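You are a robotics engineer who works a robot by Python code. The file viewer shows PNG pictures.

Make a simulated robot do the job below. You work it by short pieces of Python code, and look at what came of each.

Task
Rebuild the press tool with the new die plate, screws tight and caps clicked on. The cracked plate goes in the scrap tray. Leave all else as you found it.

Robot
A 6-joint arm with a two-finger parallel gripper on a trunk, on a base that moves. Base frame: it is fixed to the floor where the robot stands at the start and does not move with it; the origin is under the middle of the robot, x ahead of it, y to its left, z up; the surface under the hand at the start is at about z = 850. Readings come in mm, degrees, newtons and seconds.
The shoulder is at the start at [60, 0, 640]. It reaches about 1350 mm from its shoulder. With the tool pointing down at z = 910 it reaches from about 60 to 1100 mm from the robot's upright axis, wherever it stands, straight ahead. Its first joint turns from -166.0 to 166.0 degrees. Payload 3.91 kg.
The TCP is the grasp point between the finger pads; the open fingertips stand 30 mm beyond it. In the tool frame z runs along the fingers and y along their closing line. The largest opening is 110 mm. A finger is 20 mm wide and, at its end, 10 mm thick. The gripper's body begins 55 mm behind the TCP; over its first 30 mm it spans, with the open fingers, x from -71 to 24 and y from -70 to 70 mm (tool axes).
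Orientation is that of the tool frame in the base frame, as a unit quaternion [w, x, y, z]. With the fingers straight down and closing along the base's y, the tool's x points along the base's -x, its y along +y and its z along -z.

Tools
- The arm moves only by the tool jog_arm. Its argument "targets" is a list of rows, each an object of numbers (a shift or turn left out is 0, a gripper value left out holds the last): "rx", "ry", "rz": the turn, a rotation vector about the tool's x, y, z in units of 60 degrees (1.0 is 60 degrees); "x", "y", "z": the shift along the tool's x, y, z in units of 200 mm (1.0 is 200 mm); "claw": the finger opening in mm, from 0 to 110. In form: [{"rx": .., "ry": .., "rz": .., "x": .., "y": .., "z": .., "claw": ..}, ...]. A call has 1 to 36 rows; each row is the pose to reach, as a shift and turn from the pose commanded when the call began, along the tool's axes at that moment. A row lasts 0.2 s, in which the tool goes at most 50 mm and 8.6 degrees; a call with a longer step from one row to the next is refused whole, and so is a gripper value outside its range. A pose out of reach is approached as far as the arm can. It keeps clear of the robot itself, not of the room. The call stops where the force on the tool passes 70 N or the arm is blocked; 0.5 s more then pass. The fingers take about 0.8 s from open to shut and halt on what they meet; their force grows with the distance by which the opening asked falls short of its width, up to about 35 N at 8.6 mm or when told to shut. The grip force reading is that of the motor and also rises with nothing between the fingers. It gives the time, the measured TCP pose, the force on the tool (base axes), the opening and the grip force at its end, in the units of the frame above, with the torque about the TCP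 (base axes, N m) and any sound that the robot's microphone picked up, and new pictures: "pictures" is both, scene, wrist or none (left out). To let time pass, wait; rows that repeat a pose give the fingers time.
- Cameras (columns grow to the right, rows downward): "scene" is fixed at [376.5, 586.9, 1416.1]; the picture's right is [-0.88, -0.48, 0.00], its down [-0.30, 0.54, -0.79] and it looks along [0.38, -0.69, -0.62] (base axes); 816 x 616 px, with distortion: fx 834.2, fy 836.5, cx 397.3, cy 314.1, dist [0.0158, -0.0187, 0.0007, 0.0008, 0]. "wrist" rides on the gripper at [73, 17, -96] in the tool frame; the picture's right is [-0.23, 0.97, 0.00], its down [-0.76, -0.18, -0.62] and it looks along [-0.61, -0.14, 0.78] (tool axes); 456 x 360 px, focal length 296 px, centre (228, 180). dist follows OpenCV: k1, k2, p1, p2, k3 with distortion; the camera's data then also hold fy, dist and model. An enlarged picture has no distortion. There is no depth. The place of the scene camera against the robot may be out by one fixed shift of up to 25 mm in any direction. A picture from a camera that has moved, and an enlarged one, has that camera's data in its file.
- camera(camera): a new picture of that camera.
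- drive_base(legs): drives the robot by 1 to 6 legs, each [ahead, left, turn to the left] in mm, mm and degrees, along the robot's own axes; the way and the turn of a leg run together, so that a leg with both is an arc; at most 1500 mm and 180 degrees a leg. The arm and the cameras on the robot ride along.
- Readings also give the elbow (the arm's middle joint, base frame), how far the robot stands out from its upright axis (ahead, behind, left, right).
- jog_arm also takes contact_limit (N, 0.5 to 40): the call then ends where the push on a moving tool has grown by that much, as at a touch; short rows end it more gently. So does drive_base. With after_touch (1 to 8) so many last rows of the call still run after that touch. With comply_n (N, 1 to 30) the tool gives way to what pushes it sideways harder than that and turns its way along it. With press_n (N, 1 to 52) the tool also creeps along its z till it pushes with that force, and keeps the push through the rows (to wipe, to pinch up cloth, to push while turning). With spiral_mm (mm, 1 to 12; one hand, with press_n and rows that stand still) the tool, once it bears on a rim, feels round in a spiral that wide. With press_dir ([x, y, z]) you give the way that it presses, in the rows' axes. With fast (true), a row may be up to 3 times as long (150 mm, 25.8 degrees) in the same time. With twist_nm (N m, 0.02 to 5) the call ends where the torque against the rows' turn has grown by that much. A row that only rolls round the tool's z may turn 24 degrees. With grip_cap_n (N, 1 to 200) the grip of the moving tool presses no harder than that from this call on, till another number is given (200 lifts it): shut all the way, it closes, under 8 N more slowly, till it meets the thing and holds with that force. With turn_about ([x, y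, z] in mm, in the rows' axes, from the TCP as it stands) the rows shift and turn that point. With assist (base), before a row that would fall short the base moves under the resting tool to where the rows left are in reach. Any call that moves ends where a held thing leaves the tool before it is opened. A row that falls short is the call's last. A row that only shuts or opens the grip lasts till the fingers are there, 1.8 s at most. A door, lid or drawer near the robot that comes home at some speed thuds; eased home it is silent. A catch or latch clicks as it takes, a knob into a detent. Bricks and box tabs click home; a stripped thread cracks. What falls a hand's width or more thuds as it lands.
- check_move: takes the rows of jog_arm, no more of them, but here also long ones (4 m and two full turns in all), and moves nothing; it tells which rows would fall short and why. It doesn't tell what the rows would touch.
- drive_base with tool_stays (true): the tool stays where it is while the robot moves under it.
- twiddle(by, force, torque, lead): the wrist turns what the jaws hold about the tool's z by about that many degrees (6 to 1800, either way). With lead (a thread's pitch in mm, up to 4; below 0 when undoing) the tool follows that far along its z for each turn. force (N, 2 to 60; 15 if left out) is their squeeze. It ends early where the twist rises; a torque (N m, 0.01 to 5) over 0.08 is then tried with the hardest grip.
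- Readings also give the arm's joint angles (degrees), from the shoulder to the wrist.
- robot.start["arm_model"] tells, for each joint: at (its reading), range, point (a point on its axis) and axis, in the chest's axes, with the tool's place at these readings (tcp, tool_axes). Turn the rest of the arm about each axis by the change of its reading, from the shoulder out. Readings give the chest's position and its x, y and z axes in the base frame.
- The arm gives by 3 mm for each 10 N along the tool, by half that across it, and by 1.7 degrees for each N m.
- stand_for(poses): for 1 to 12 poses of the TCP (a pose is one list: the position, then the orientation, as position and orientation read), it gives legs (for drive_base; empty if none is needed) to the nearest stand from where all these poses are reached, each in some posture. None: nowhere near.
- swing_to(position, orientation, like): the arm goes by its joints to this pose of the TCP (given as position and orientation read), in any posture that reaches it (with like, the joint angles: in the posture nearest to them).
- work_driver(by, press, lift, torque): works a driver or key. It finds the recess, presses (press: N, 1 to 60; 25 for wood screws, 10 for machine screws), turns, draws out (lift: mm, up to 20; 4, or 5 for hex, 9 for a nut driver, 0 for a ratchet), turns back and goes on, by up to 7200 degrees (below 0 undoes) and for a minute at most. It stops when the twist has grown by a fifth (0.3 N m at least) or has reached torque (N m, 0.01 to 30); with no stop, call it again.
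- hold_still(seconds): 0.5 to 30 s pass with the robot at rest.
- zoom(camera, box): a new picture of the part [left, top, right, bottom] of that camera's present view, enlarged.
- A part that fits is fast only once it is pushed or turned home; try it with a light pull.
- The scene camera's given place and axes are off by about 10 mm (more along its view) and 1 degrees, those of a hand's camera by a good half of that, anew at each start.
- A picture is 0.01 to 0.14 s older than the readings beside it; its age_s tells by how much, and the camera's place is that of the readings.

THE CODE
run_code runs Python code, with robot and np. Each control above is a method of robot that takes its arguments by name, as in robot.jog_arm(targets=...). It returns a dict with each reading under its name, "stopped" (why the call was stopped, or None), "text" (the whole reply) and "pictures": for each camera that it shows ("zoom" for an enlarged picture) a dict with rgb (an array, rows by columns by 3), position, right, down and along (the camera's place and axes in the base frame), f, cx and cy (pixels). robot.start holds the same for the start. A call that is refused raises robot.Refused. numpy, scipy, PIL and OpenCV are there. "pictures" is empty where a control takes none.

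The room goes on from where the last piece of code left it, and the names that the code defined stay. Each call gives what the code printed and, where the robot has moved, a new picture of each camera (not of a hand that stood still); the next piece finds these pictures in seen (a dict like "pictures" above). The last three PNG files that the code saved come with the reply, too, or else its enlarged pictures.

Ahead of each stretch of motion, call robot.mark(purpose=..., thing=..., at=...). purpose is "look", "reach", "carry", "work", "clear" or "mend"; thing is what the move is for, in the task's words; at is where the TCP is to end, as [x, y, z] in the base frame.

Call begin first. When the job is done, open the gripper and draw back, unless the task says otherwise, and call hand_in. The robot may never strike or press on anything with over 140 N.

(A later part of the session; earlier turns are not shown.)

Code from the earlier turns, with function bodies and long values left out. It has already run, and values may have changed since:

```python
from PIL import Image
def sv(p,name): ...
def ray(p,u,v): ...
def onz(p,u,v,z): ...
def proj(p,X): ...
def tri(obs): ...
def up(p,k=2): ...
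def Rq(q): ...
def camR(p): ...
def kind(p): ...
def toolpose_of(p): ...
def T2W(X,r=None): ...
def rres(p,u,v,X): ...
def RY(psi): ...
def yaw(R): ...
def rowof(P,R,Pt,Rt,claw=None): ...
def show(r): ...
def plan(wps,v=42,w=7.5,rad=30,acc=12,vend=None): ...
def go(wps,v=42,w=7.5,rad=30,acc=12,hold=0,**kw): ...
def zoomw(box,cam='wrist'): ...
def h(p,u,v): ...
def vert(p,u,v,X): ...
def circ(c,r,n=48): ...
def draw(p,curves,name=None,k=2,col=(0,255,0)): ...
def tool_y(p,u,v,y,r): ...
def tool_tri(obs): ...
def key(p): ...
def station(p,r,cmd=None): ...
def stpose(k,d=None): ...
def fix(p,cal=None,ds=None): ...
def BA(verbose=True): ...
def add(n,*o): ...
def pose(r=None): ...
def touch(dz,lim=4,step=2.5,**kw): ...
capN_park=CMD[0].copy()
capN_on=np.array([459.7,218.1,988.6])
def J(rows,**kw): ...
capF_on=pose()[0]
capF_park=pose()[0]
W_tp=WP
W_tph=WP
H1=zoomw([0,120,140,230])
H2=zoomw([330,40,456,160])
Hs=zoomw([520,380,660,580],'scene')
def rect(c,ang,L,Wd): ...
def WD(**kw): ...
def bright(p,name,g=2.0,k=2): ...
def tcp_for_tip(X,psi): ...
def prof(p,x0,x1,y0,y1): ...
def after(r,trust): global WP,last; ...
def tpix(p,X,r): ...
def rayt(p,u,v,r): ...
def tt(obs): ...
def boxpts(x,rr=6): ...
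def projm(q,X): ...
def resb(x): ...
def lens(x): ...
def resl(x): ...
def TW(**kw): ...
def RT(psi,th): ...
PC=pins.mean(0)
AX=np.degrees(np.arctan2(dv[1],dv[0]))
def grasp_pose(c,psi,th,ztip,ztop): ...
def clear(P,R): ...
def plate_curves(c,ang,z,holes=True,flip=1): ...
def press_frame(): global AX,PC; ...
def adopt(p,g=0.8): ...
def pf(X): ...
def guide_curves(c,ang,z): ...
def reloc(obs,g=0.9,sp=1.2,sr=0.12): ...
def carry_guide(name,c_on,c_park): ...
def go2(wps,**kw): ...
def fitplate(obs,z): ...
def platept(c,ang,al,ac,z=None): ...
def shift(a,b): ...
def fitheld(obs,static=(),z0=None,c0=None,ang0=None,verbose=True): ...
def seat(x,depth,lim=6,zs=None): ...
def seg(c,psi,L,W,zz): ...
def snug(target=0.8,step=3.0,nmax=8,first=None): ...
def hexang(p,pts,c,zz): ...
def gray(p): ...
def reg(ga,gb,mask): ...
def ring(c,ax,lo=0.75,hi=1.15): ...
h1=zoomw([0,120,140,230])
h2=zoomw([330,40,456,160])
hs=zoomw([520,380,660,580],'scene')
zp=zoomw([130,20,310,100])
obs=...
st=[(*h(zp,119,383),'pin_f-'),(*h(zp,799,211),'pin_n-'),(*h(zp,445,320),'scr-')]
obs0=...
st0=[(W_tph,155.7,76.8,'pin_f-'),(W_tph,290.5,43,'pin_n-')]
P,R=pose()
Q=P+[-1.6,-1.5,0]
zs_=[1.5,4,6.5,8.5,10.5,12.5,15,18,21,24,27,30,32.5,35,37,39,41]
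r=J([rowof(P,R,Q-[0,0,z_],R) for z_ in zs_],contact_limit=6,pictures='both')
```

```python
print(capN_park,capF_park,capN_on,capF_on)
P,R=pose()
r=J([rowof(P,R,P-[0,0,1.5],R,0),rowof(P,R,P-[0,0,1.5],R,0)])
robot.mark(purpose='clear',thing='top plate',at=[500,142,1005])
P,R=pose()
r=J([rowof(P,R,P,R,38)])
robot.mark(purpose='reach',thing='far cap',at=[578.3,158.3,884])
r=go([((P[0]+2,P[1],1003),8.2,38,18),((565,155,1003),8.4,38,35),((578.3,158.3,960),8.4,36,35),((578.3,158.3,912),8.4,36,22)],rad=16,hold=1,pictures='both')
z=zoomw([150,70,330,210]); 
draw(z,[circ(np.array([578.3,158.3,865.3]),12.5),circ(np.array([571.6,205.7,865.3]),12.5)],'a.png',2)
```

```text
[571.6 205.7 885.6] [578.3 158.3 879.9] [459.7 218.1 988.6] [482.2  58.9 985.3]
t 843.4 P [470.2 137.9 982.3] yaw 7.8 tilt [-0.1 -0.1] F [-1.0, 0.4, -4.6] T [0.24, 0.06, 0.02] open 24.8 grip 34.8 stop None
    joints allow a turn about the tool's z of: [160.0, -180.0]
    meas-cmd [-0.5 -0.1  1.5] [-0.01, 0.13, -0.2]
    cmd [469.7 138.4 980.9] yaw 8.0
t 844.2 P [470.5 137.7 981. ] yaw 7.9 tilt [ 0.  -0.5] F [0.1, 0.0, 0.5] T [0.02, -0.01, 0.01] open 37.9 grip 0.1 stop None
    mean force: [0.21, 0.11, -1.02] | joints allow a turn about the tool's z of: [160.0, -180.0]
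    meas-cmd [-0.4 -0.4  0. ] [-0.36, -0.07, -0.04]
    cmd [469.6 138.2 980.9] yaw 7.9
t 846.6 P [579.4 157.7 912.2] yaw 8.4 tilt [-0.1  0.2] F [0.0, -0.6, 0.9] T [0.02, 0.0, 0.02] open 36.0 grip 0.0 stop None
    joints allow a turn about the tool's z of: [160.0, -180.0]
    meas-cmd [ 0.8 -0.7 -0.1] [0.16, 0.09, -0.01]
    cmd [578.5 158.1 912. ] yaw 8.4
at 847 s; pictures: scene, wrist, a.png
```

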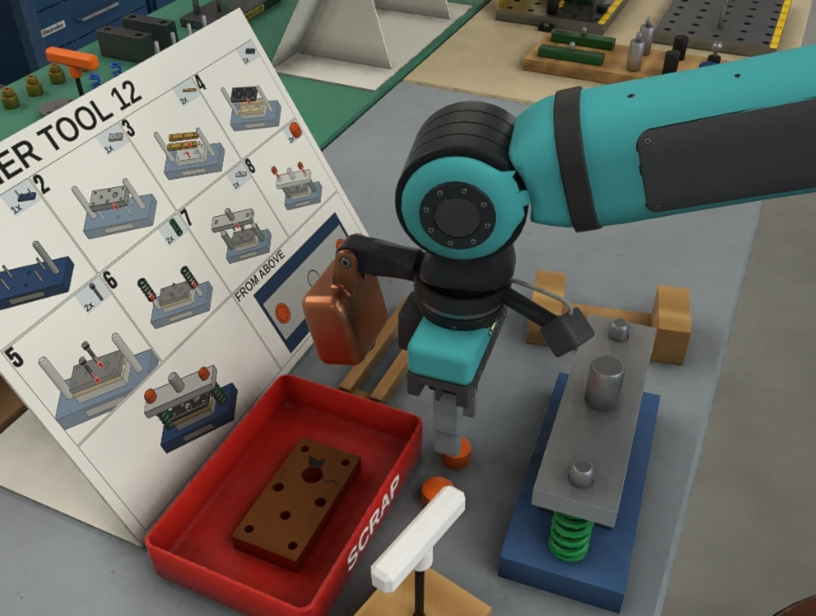

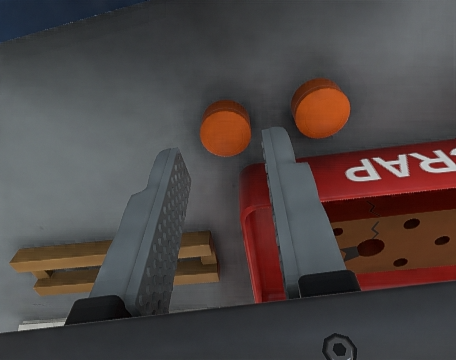

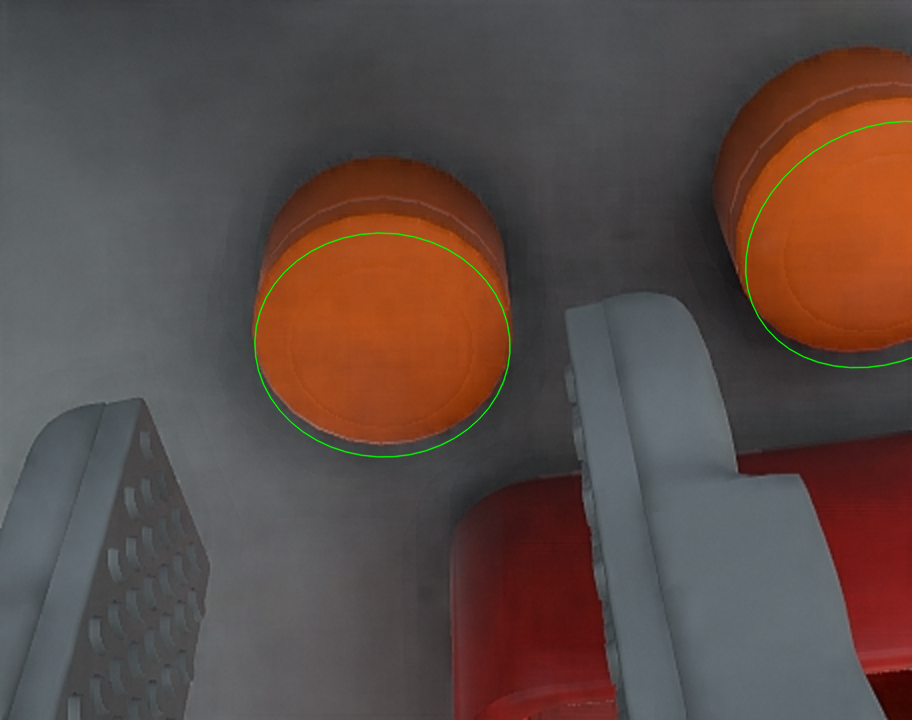

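```python
r=go([((578.4,158.1,882.8),8.4,35,14)],acc=6,contact_limit=8)
assert r['stopped'] is None
P,R=pose()
r=J([rowof(P,R,P,R,0)])
assert 23<r['opening']<27
capF_pick=pose()[0]
robot.mark(purpose='carry',thing='far cap',at=[481.9,58.8,985.5])
P,R=pose()
r=go([((P[0],P[1],925),None,0,9),((P[0]-4,P[1]-8,1020),8.3,0,28),((490,66,1026),8.2,0,32),((481.9,58.8,1001),8.1,0,12)],rad=14,acc=6,hold=1,pictures='both')
z=zoomw([170,90,280,200]); bright(z,'a.png',1.4,2)
zs=zoomw([585,290,655,350],'scene'); bright(zs,'b.png',1.4,1)
```

```text
t 848.3 P [578.5 158.7 884.1] yaw 8.4 tilt [-0.1  0.2] F [0.4, -0.1, -0.4] T [0.0, 0.02, 0.02] open 36.0 grip 0.1 stop None
    joints allow a turn about the tool's z of: [160.0, -180.0]
    meas-cmd [-0.2  1.   1.1] [0.22, 0.07, -0.01]
    cmd [578.4 158.4 883.1] yaw 8.4
t 848.9 P [578.3 158.8 884.1] yaw 8.3 tilt [ 0.3 -0.3] F [0.2, 0.1, 1.1] T [-0.02, 0.03, -0.02] open 25.1 grip 35.1 stop None
    mean force: [-0.42, -0.51, 0.27] | joints allow a turn about the tool's z of: [160.0, -180.0]
    meas-cmd [-1.   0.5 -0.3] [-0.38, -0.21, -0.1]
    cmd [578.1 158.5 883. ] yaw 8.4
t 852.9 P [ 483.4   57.9 1001.5] yaw 8.4 tilt [ 0.3 -0.3] F [-0.8, -1.0, 0.4] T [-0.02, 0.01, 0.0] open 25.1 grip 35.1 stop None
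    joints allow a turn about the tool's z of: [170.0, -170.0]
    meas-cmd [ 0.9 -0.8  0.8] [-0.3, -0.2, 0.28]
    cmd [ 482.2   58.6 1001.2] yaw 8.2
at 853 s; pictures: scene, wrist, a.png, b.png
```

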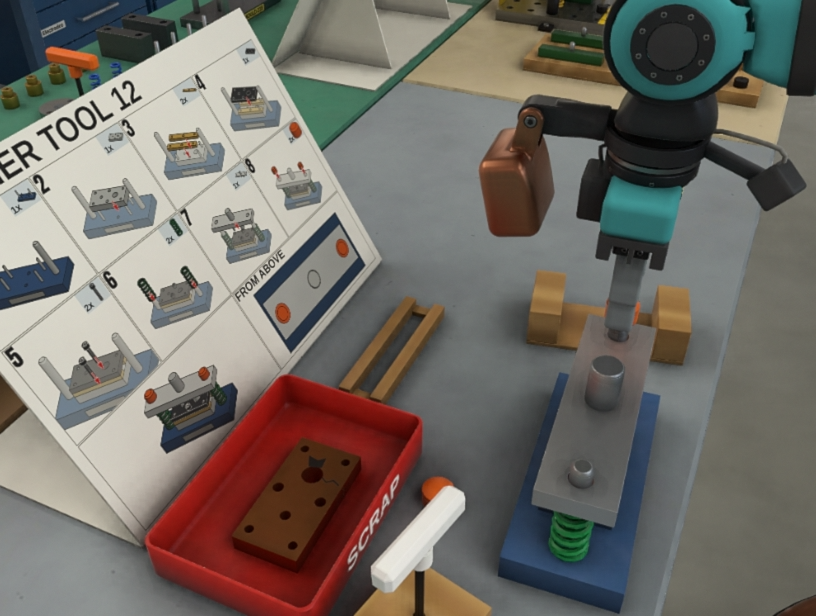

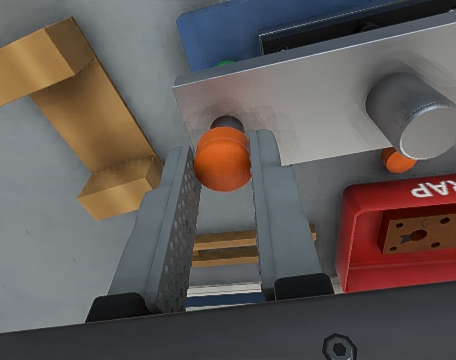

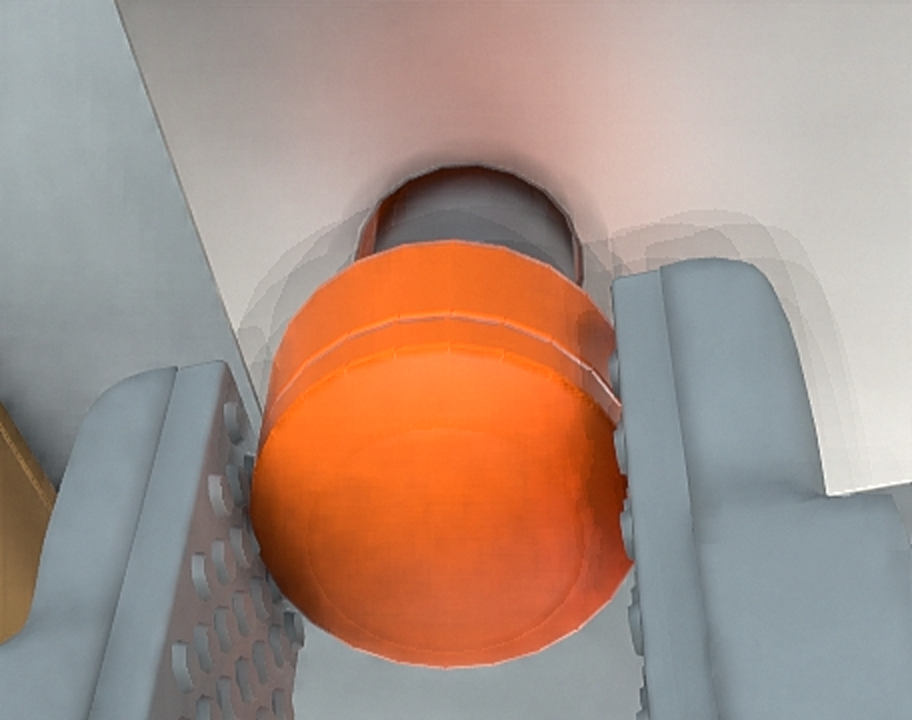

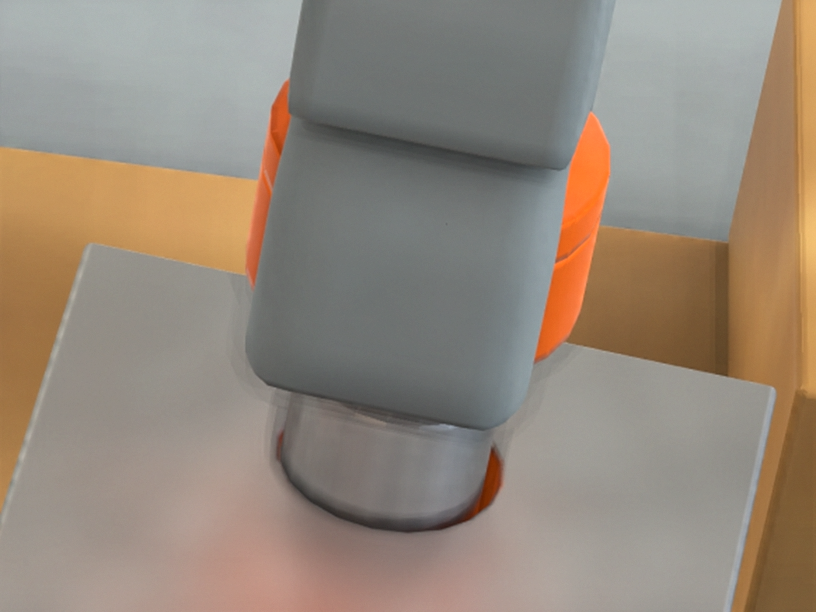

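```python
from scipy.optimize import least_squares
def fitcyl(edge_obs,rim_obs,r,c0,zfix=None):
    # edge_obs: silhouette points (ray passes at distance r from the vertical axis); rim_obs: (p,u,v,z) points on a rim
    def res(x):
        o=[]
        for p,u,v in edge_obs:
            O,d=ray(fix(p),u,v); n=np.array([-d[1],d[0]]); n/=np.linalg.norm(n); o.append(abs((x[:2]-O[:2])@n)-x[2])
        for p,u,v,zz in rim_obs:
            X=onz(fix(p),u,v,zz+x[3]); o.append(np.linalg.norm(X[:2]-x[:2])-x[2])
        o.append((x[2]-r)/0.5*0.15); o.append(x[3]/1.0*0.15)
        return np.array(o)
    s=least_squares(res,[c0[0],c0[1],r,0]); return np.round(s.x,2).tolist(),np.round(s.fun,2).tolist()
print('cap ',fitcyl([(zs,247,262),(zs,262,172),(zs,598,232),(zs,582,305),h(z,272,375),h(z,262,430)],[(*h(z,450,240),967.7),(*h(z,350,266),967.7),(*h(z,555,268),967.7),(*h(z,295,315),967.7)],12.7,(482,58.8)))
print('post',fitcyl([(zs,283,450),(zs,290,405),(zs,490,455),(zs,495,432),h(z,378,235),h(z,571,240)],[],8,(482,58.8)))
im=draw(z,[circ(np.array([481.9,58.8,949.]),8),circ(np.array([482.2,58.6,967.7]),12.6)],'a.png',2)
im=draw(zs,[circ(np.array([481.9,58.8,949.]),8),circ(np.array([481.9,58.8,960.]),8),circ(np.array([482.2,58.6,967.7]),12.6),circ(np.array([482.2,58.6,979]),12.6)],'b.png',1)
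```

```text
cap  ([481.83, 58.54, 12.83, -0.43], [-0.04, 0.04, 0.01, -0.03, -0.0, -0.01, 0.01, -0.01, 0.01, 0.03, 0.04, -0.06])
post ([481.21, 59.8, 7.82, 0.0], [0.01, 0.11, 0.06, 0.08, -0.14, -0.14, -0.05, 0.0])
at 853 s; pictures: a.png, b.png
```

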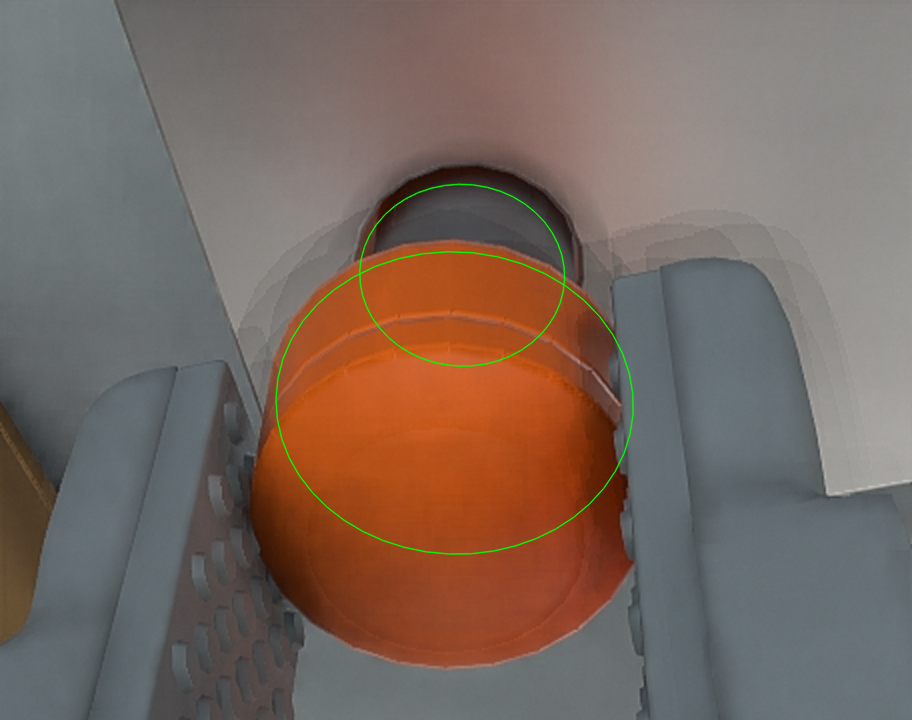

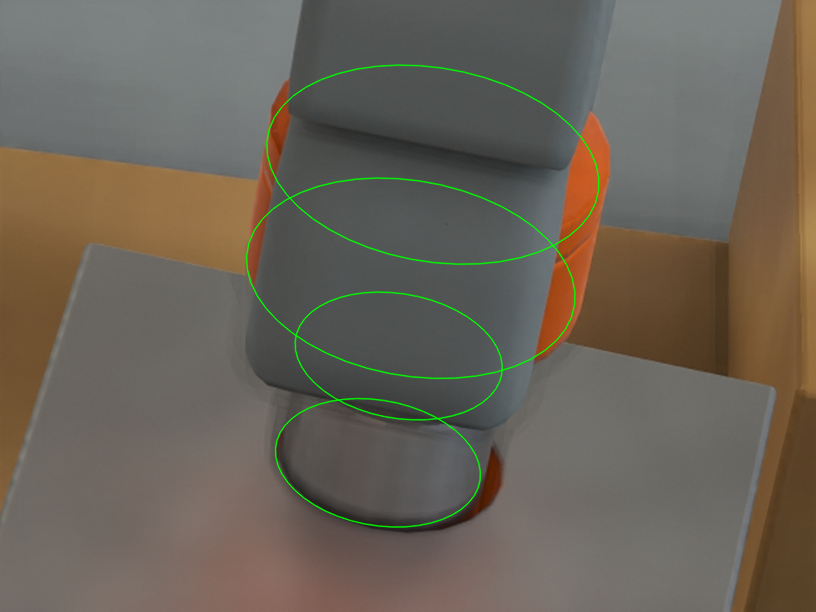

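```python
P,R=pose(); Q=P+[-0.6,1.2,0]
r=J([rowof(P,R,Q-[0,0,z_],R) for z_ in (1,2.5,4.5,6.5,8.5,10.5,12.5,14.5,16.5)],contact_limit=5,pictures='both')
print(P[2]-pose()[0][2]); print(r['text'])
z=zoomw([170,90,280,200]); bright(z,'a.png',1.4,2)
zs=zoomw([585,290,655,350],'scene'); bright(zs,'b.png',1.4,1)
```

```text
t 855.4 P [481.6  59.6 989.5] yaw 8.4 tilt [ 0.3 -0.3] F [0.6, 0.6, 1.0] T [0.02, 0.0, -0.05] open 25.1 grip 35.3 stop stopped in row 9: the force on the tool changed by as much as was asked; the commanded pose now lies on the row's line, as far along as the tool got
    joints allow a turn about the tool's z of: [170.0, -170.0]
    cmd [481.6  59.8 988.8] yaw 8.2
12.46630315782295
time_s: 855.4
position: [481.6, 59.6, 989.5]
orientation: [0.002, -0.073, 0.997, -0.003]
ft_force: [0.6, 0.6, 1.0]
wrist_torque: [0.02, 0.0, -0.05]
opening: 25.1
grasp_force: 35.3
joint angles: [-8.1, -16.6, 0.0, 114.1, -0.3, 82.3, -0.2]
elbow: [-66.8, -19.3, 1223.6]
joints allow a turn about the tool's z of: [170.0, -170.0]
robot x, y, heading: [-0.3, -3.5, -0.2]
stands out: [604.0, 305.0, 305.0, 305.0]
chest position: [61.7, -0.8, 641.3]
chest axes: [[1.0, 0.0, -0.0016], [0.0, 1.0, -0.0001], [0.0016, 0.0001, 1.0]]
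at 855 s; pictures: scene, wrist, a.png, b.png
```

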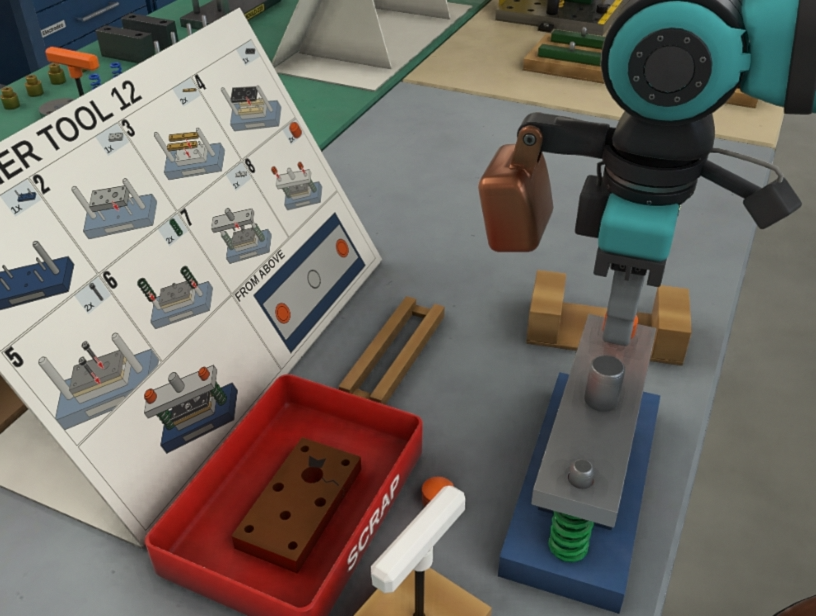

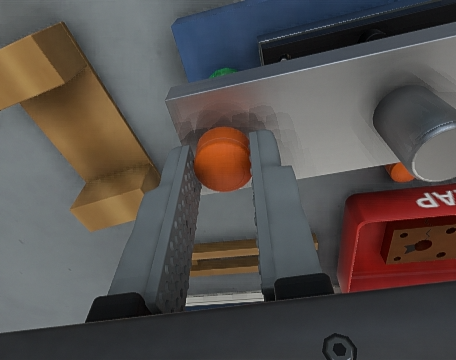

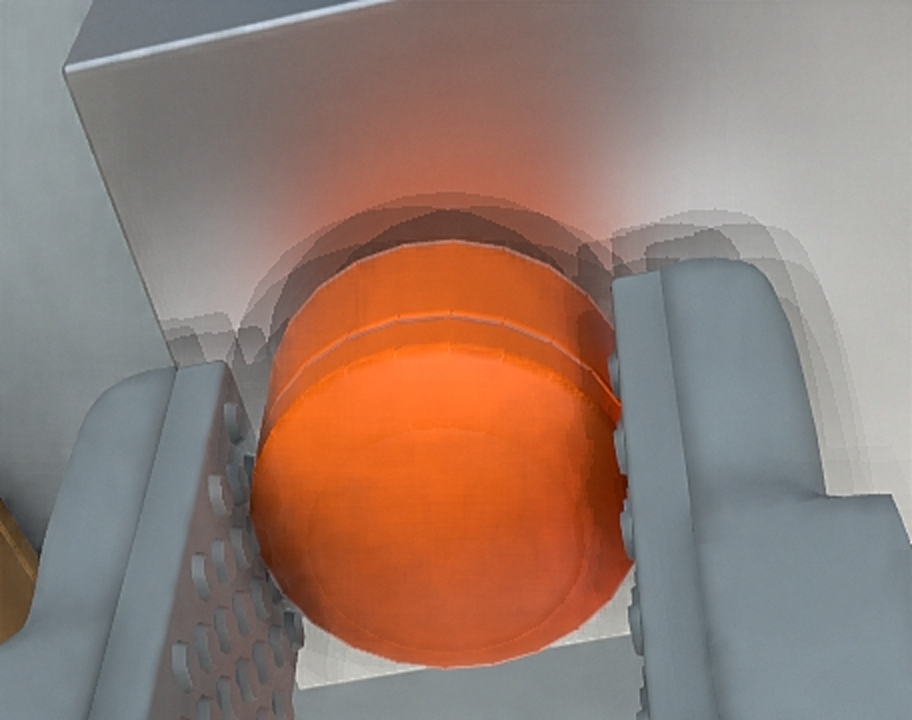

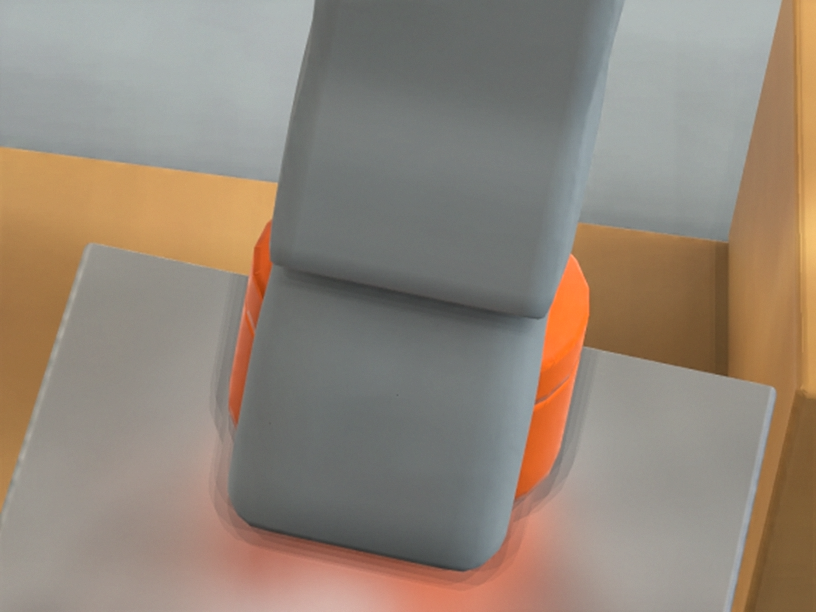

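```python
robot.mark(purpose='work',thing='far cap',at=[481.6,59.8,986.3])
P,R=pose()
r=J([rowof(P,R,P-[0,0,1.5*(i+1)],R) for i in range(6)]+[rowof(P,R,P-[0,0,9],R)])
print(r['text'])
z=zoomw([170,90,280,200]); bright(z,'a.png',1.4,2)
zs=zoomw([585,290,655,350],'scene'); bright(zs,'b.png',1.4,1)
```

```text
t 856.9 P [480.7  58.8 987.9] yaw 8.4 tilt [ 0.4 -0.2] F [2.3, -2.3, 21.7] T [0.02, -0.01, 0.03] open 25.1 grip 35.5 stop None
    joints allow a turn about the tool's z of: [170.0, -170.0] | heard: snap
    meas-cmd [-0.6 -1.2  8.3] [-0.09, -0.28, 0.19]
    cmd [481.6  59.8 979.8] yaw 8.2
time_s: 856.9
position: [480.7, 58.8, 987.9]
orientation: [0.003, -0.073, 0.997, -0.002]
ft_force: [2.3, -2.3, 21.7]
wrist_torque: [0.02, -0.01, 0.03]
opening: 25.1
grasp_force: 35.5
joint angles: [-8.2, -16.6, 0.0, 114.3, -0.3, 81.9, -0.1]
elbow: [-66.8, -19.3, 1223.6]
joints allow a turn about the tool's z of: [170.0, -170.0]
robot x, y, heading: [-0.3, -3.5, -0.2]
stands out: [604.0, 305.0, 305.0, 305.0]
chest position: [61.6, 0.2, 639.1]
chest axes: [[1.0, -0.0001, -0.0009], [0.0001, 1.0, 0.0001], [0.0009, -0.0001, 1.0]]
heard: snap
at 857 s; pictures: scene, wrist, a.png, b.png
```

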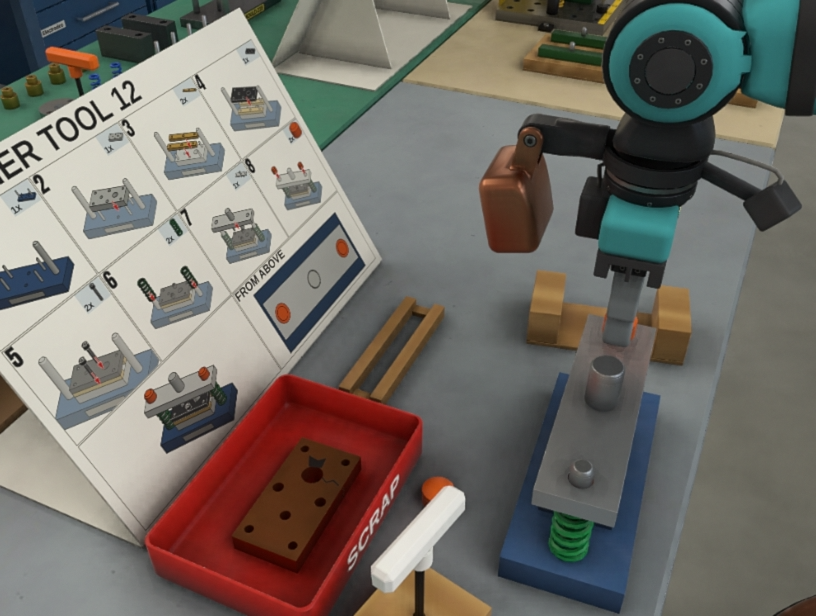

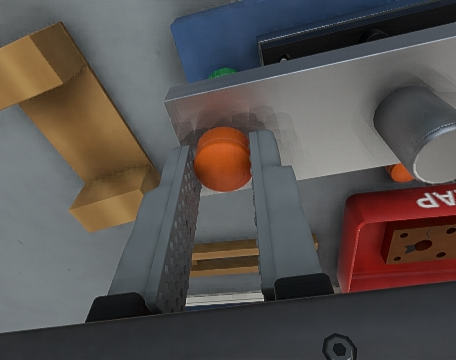

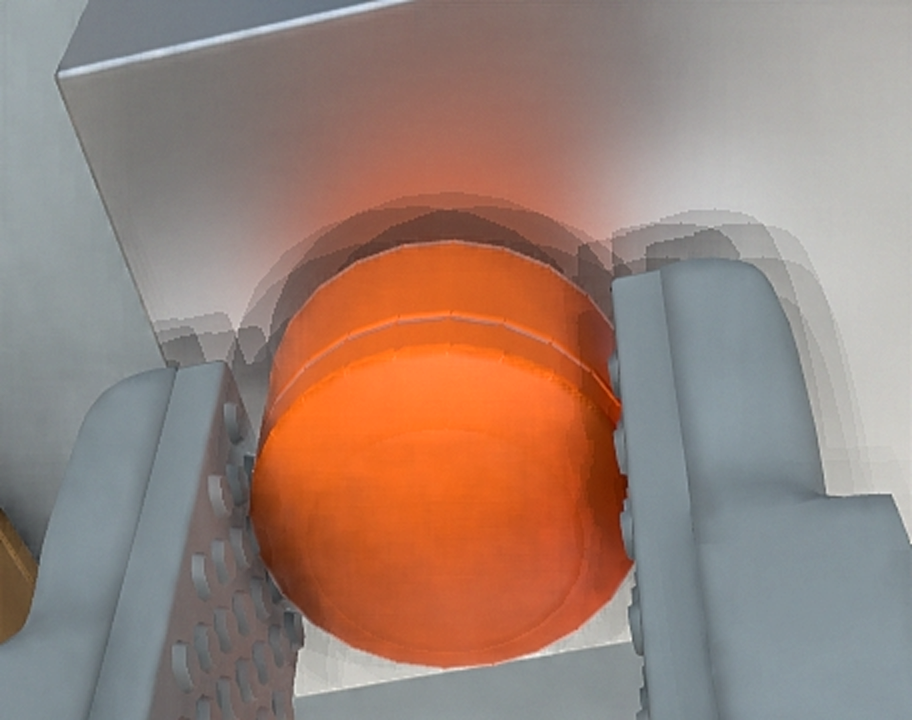

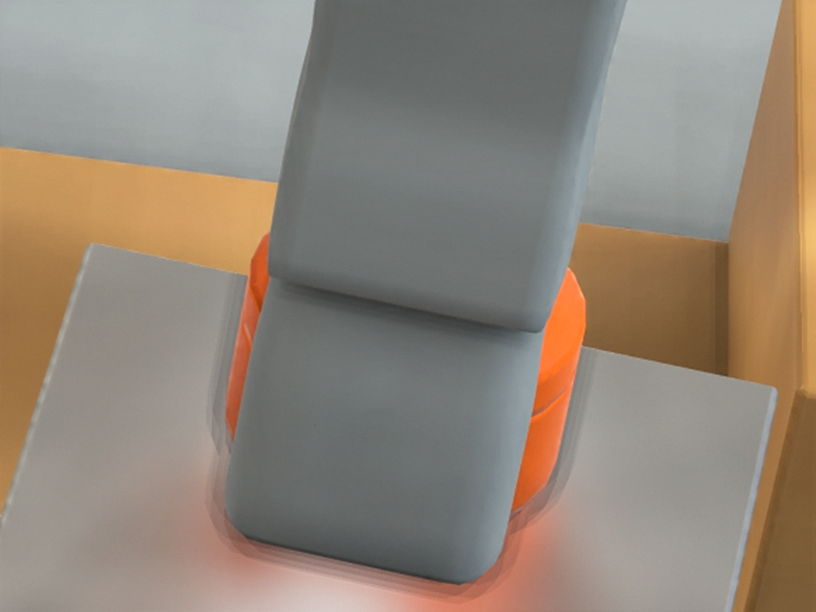

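```python
P,R=pose()
r=J([rowof(P,R,P+[0,0,z_],R) for z_ in (3,6,8,8.9,8.9,8.9,8.9)])
print(r['text'])
```

```text
t 858.4 P [480.8  58.8 988. ] yaw 8.4 tilt [ 0.2 -0.2] F [-1.2, 1.0, -2.7] T [0.02, 0.0, -0.02] open 25.1 grip 34.8 stop None
    mean force: [-0.26, 0.46, -2.34] | joints allow a turn about the tool's z of: [170.0, -170.0]
    meas-cmd [-0.8 -0.5 -0.3] [-0.12, -0.16, 0.19]
    cmd [481.3  59.6 988.6] yaw 8.2
time_s: 858.4
position: [480.8, 58.8, 988.0]
orientation: [0.002, -0.073, 0.997, -0.002]
ft_force: [-1.2, 1.0, -2.7]
mean force: [-0.26, 0.46, -2.34]
wrist_torque: [0.02, 0.0, -0.02]
opening: 25.1
grasp_force: 34.8
joint angles: [-8.1, -16.6, 0.0, 114.3, -0.2, 82.1, -0.2]
elbow: [-66.8, -19.3, 1223.6]
joints allow a turn about the tool's z of: [170.0, -170.0]
robot x, y, heading: [-0.3, -3.5, -0.2]
stands out: [604.0, 305.0, 305.0, 305.0]
chest position: [62.1, 0.5, 639.0]
chest axes: [[1.0, 0.0001, -0.0017], [-0.0001, 1.0, -0.0002], [0.0017, 0.0002, 1.0]]
at 858 s; pictures: scene, wrist
```

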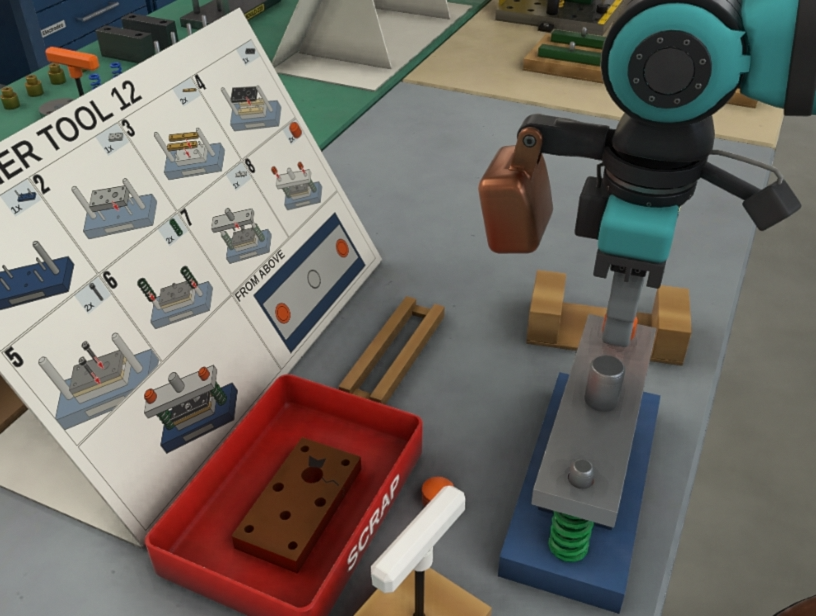

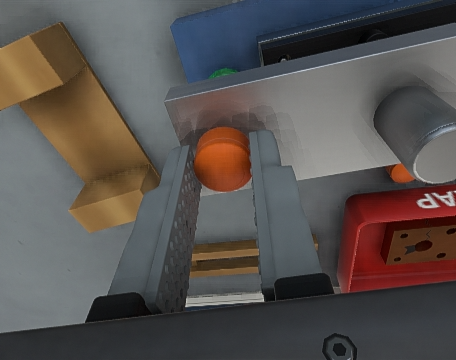

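```python
robot.mark(purpose='clear',thing='far cap',at=[483,60,1012])
P,R=pose()
r=J([rowof(P,R,P-[0,0,0.8],R,38)])
robot.mark(purpose='reach',thing='near cap',at=[571.6,205.7,883])
r=go([((P[0],P[1],1016),8.2,38,18),((562,190,1012),8.4,37,38),((571.6,205.7,965),8.4,36,35),((571.6,205.7,912),8.4,36,22)],rad=14,hold=1,pictures='both')
z=zoomw([150,70,330,210]); 
draw(z,[circ(np.array([571.6,205.7,865.3]),9.0)],'a.png',2)
zs=zoomw([585,290,655,350],'scene'); bright(zs,'b.png',1.4,1)
```

```text
t 859.0 P [481.   58.3 988. ] yaw 8.5 tilt [ 0.1 -0.2] F [0.0, 0.2, 0.8] T [0.03, 0.0, 0.0] open 38.0 grip 0.1 stop None
    joints allow a turn about the tool's z of: [170.0, -170.0]
    meas-cmd [-0.4 -0.8  0.6] [-0.08, -0.03, 0.19]
    cmd [481.2  59.4 988. ] yaw 8.3
t 862.1 P [573.5 206.3 912.3] yaw 8.3 tilt [-0.2  0.2] F [-0.5, -0.3, 0.5] T [-0.01, 0.01, 0.02] open 36.4 grip 0.0 stop None
    joints allow a turn about the tool's z of: [150.0, -180.0]
    meas-cmd [ 0.7  0.7 -0.2] [0.28, 0.27, -0.1]
    cmd [571.8 205.9 912. ] yaw 8.4
at 862 s; pictures: scene, wrist, a.png, b.png
```

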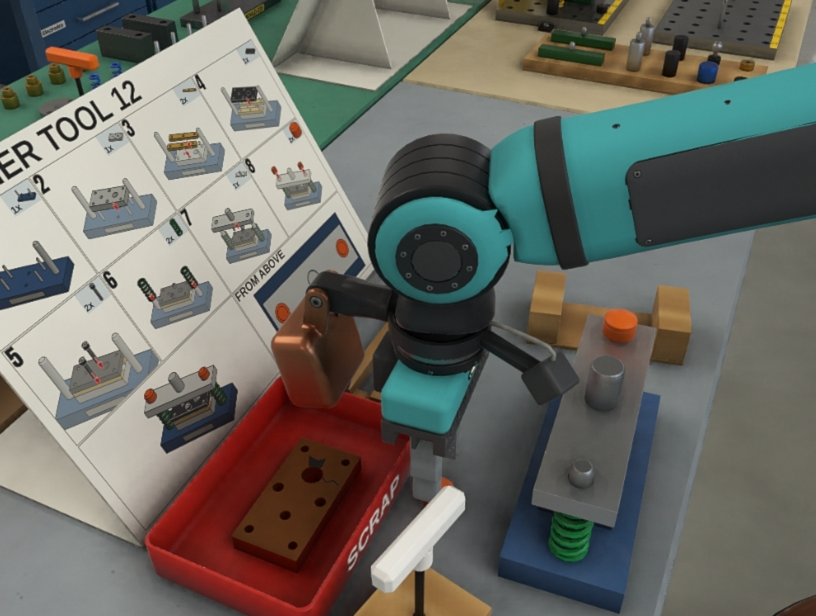

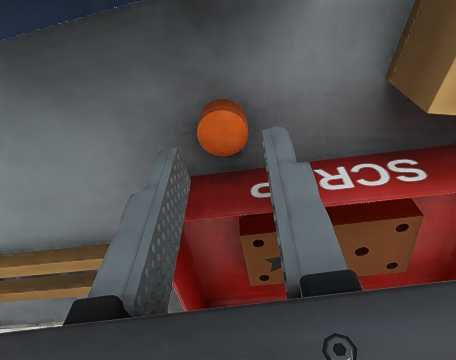

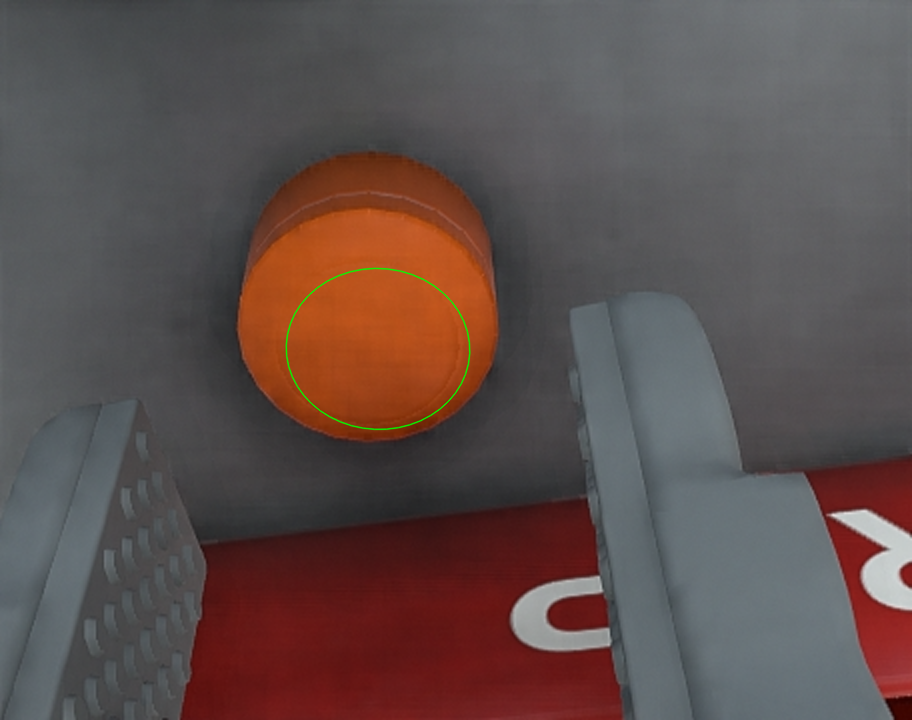

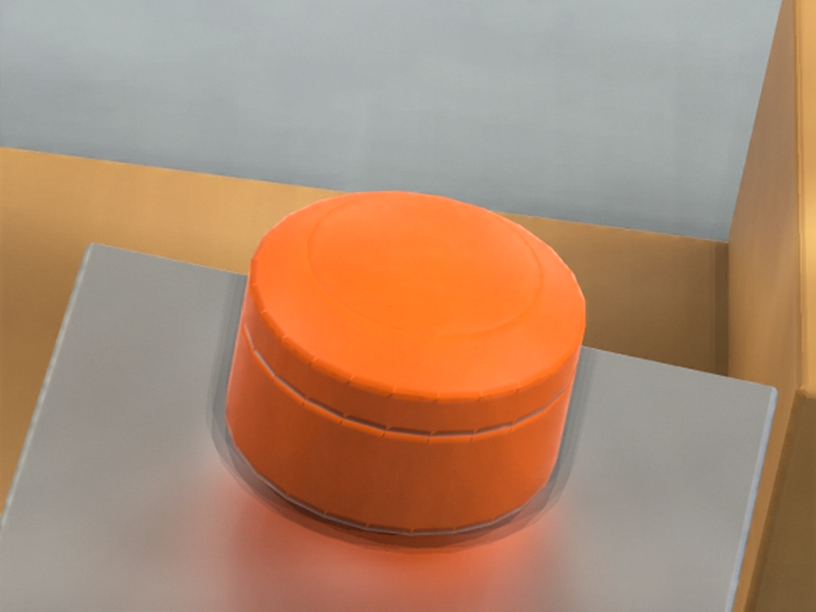

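```python
X=onz(fix(z),367/2,341/2,865.3); print(X)
r=go([((X[0],X[1],900),8.4,35,14),((X[0],X[1],882.8),8.4,35,14)],rad=3,acc=6,contact_limit=8)
assert r['stopped'] is None
P,R=pose()
r=J([rowof(P,R,P,R,0)])
assert 23<r['opening']<27
robot.mark(purpose='carry',thing='near cap',at=[458.9,217.6,987])
P,R=pose()
r=go([((P[0],P[1],925),None,0,9),((P[0]-4,P[1],1016),8.3,0,28),((466,217,1020),8.2,0,32),((458.9,217.6,1001),8.1,0,12)],rad=14,acc=6,hold=1,pictures='both')
z=zoomw([170,90,280,200]); bright(z,'a.png',1.4,2)
zs=zoomw([545,425,620,495],'scene'); bright(zs,'b.png',1.4,1)
```

```text
[570.4 204.8 865.3]
t 864.2 P [570.5 206.2 883.7] yaw 8.5 tilt [ 0.  -0.2] F [-0.6, -0.2, 0.6] T [0.0, -0.01, 0.01] open 34.7 grip 0.0 stop None
    joints allow a turn about the tool's z of: [150.0, -180.0]
    meas-cmd [-0.1  1.  -0.3] [-0.2, 0.08, -0.04]
    cmd [570.3 205.1 882.7] yaw 8.4
t 864.8 P [570.8 205.8 883.3] yaw 8.5 tilt [-0.1 -0.2] F [0.2, 0.1, 0.6] T [-0.02, 0.01, 0.01] open 25.0 grip 34.6 stop None
    mean force: [-0.26, 0.32, -0.21] | joints allow a turn about the tool's z of: [150.0, -180.0]
    meas-cmd [ 0.2  0.3 -0.6] [-0.16, 0.14, -0.03]
    cmd [570.4 205.2 882.5] yaw 8.4
t 868.8 P [ 459.4  216.1 1003. ] yaw 8.4 tilt [-0.2 -0. ] F [-0.1, -0.2, -0.1] T [0.01, -0.04, -0.02] open 25.0 grip 35.1 stop None
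    joints allow a turn about the tool's z of: [150.0, -190.0]
    meas-cmd [-0.2 -1.7  1.5] [0.06, 0.25, 0.26]
    cmd [ 458.8  217.1 1001.4] yaw 8.2
at 869 s; pictures: scene, wrist, a.png, b.png
```

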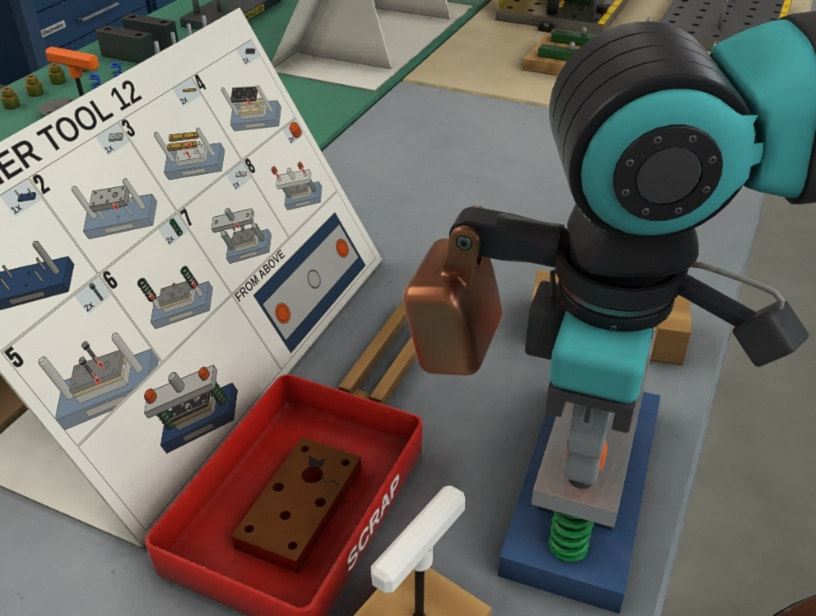

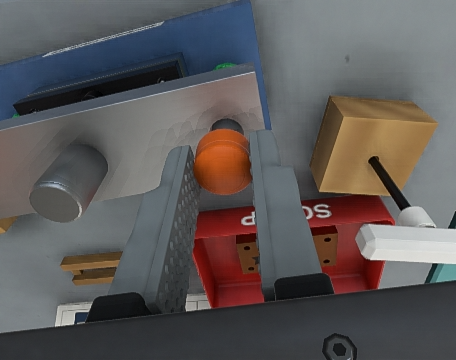

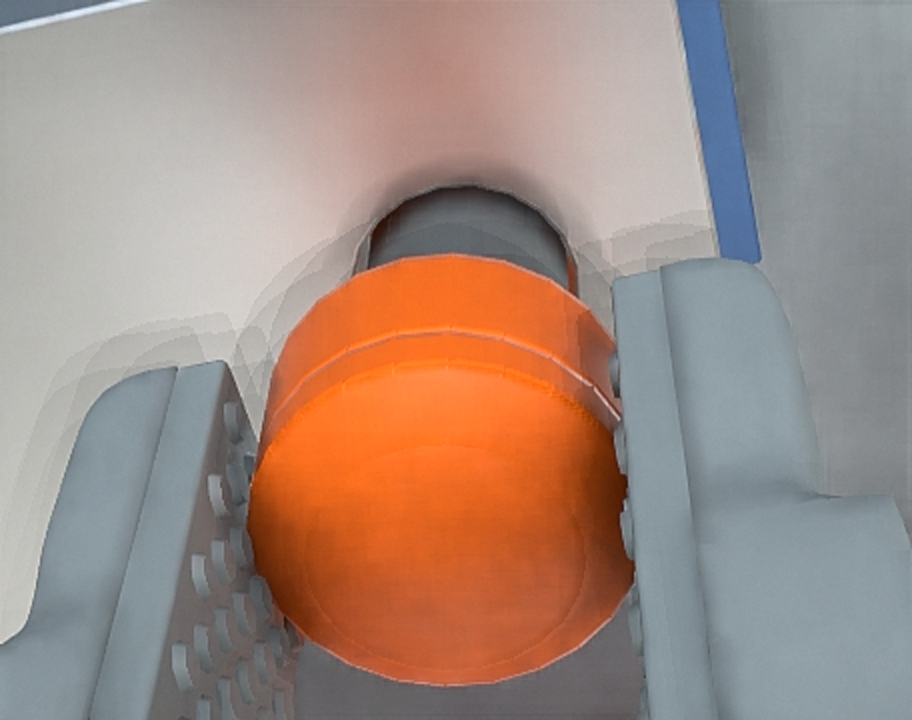

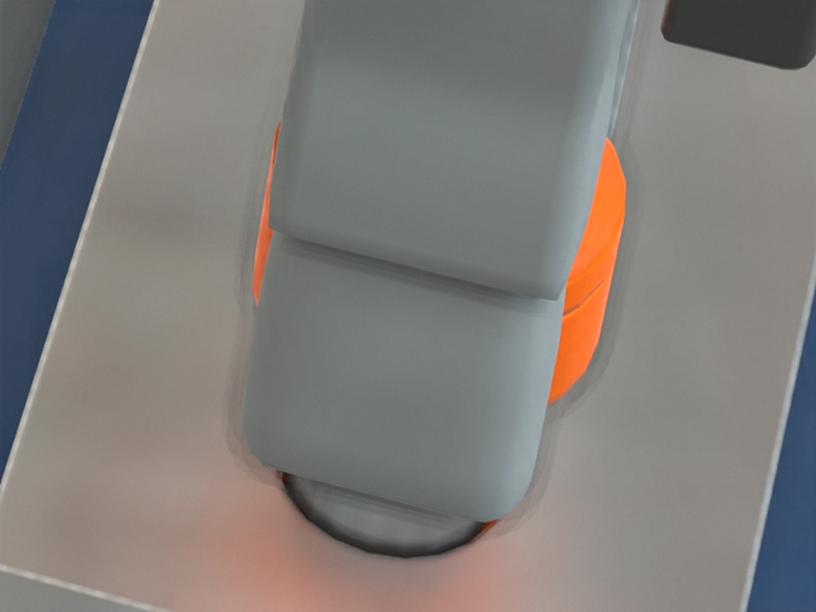

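```python
c=fitcyl([(zs,254,280),(zs,268,190),(zs,622,232),(zs,603,322),h(z,270,390),h(z,259,440)],[(*h(z,455,254),967.9),(*h(z,350,279),967.9),(*h(z,555,282),967.9),(*h(z,292,328),967.9)],12.8,(459,217.6)); print('cap',c)
# post: lateral from the wrist picture, x from the earlier scene view of the bare post
pz=fitcyl([h(z,372,245),h(z,370,262),h(z,567,250),h(z,568,280),(zs,286,477)],[(zs,400,553,949.),(zs,340,537,949.),(zs,460,543,949.)],7.9,(458.9,217.6)); print('post',pz)
im=draw(z,[circ(np.array([458.9,217.6,949.]),7.9),circ(np.array([458.9,217.6,955.]),7.9)],'a.png',2)
im=draw(zs,[circ(np.array([458.9,217.6,949.]),7.9),circ(np.array([c[0][0],c[0][1],967.9]),12.8)],'b.png',1)
```

```text
cap ([458.47, 217.07, 12.82, 1.35], [-0.02, 0.03, 0.05, 0.03, -0.09, 0.04, -0.03, -0.06, -0.01, 0.07, 0.01, 0.2])
post ([458.52, 217.96, 7.77, 0.66], [-0.01, -0.01, 0.02, -0.02, 0.01, -0.11, 0.04, 0.07, -0.04, 0.1])
at 869 s; pictures: a.png, b.png
```

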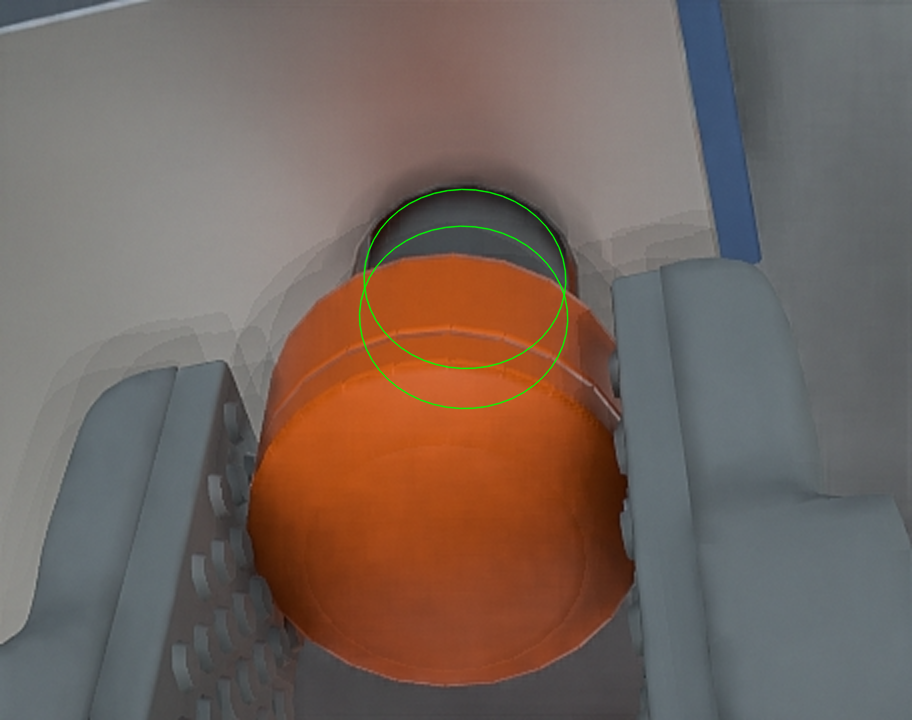

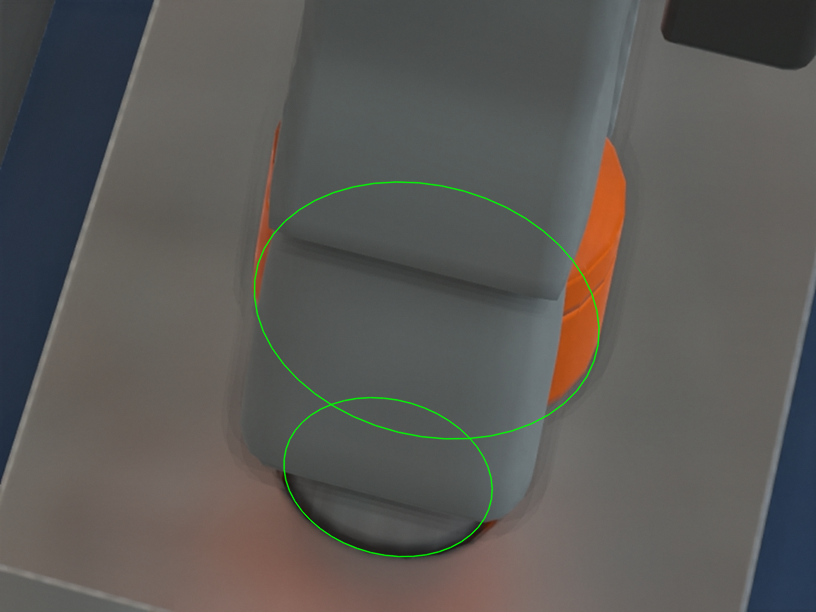

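```python
P,R=pose(); Q=P+[0.1,0.85,0]
r=J([rowof(P,R,Q-[0,0,z_],R) for z_ in (1,2.5,4.5,6.5,8.5,10.5,12.5,14.5,16.5,18)],contact_limit=5)
dn=P[2]-pose()[0][2]; print(dn)
if 11<dn<16:
    robot.mark(purpose='work',thing='near cap',at=[458.9,217.9,986.5])
    P,R=pose()
    r=J([rowof(P,R,P-[0,0,1.5*(i+1)],R) for i in range(6)]+[rowof(P,R,P-[0,0,9],R)])
    print(r['text'])
```

```text
t 871.4 P [460.2 217.4 987.2] yaw 8.4 tilt [-0.2  0.1] F [1.1, 0.9, 0.3] T [0.01, 0.01, 0.0] open 25.0 grip 35.1 stop stopped in row 10: the force on the tool changed by as much as was asked; the commanded pose now lies on the row's line, as far along as the tool got
    joints allow a turn about the tool's z of: [150.0, -190.0]
    cmd [458.9 217.9 987. ] yaw 8.2
14.43132343006414
t 872.9 P [460.6 217.7 986.1] yaw 8.4 tilt [-0.   0.2] F [-0.8, 1.7, 20.0] T [0.0, 0.01, 0.02] open 25.0 grip 35.2 stop None
    joints allow a turn about the tool's z of: [150.0, -190.0] | heard: snap
    meas-cmd [-0.1 -0.6  7.5] [0.19, -0.02, 0.18]
    cmd [458.9 217.9 978. ] yaw 8.2
time_s: 872.9
position: [460.6, 217.7, 986.1]
orientation: [0.0, -0.073, 0.997, 0.002]
ft_force: [-0.8, 1.7, 20.0]
wrist_torque: [0.0, 0.01, 0.02]
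opening: 25.0
grasp_force: 35.2
joint angles: [-28.5, -13.6, 0.0, 112.1, 0.2, 81.4, 20.2]
elbow: [-20.8, -42.5, 1227.7]
joints allow a turn about the tool's z of: [150.0, -190.0]
robot x, y, heading: [-0.3, -3.5, -0.2]
stands out: [582.0, 305.0, 305.0, 305.0]
chest position: [60.4, -0.5, 638.1]
chest axes: [[1.0, 0.0, -0.0008], [0.0, 1.0, -0.0002], [0.0008, 0.0002, 1.0]]
heard: snap
at 873 s; pictures: scene, wrist
```

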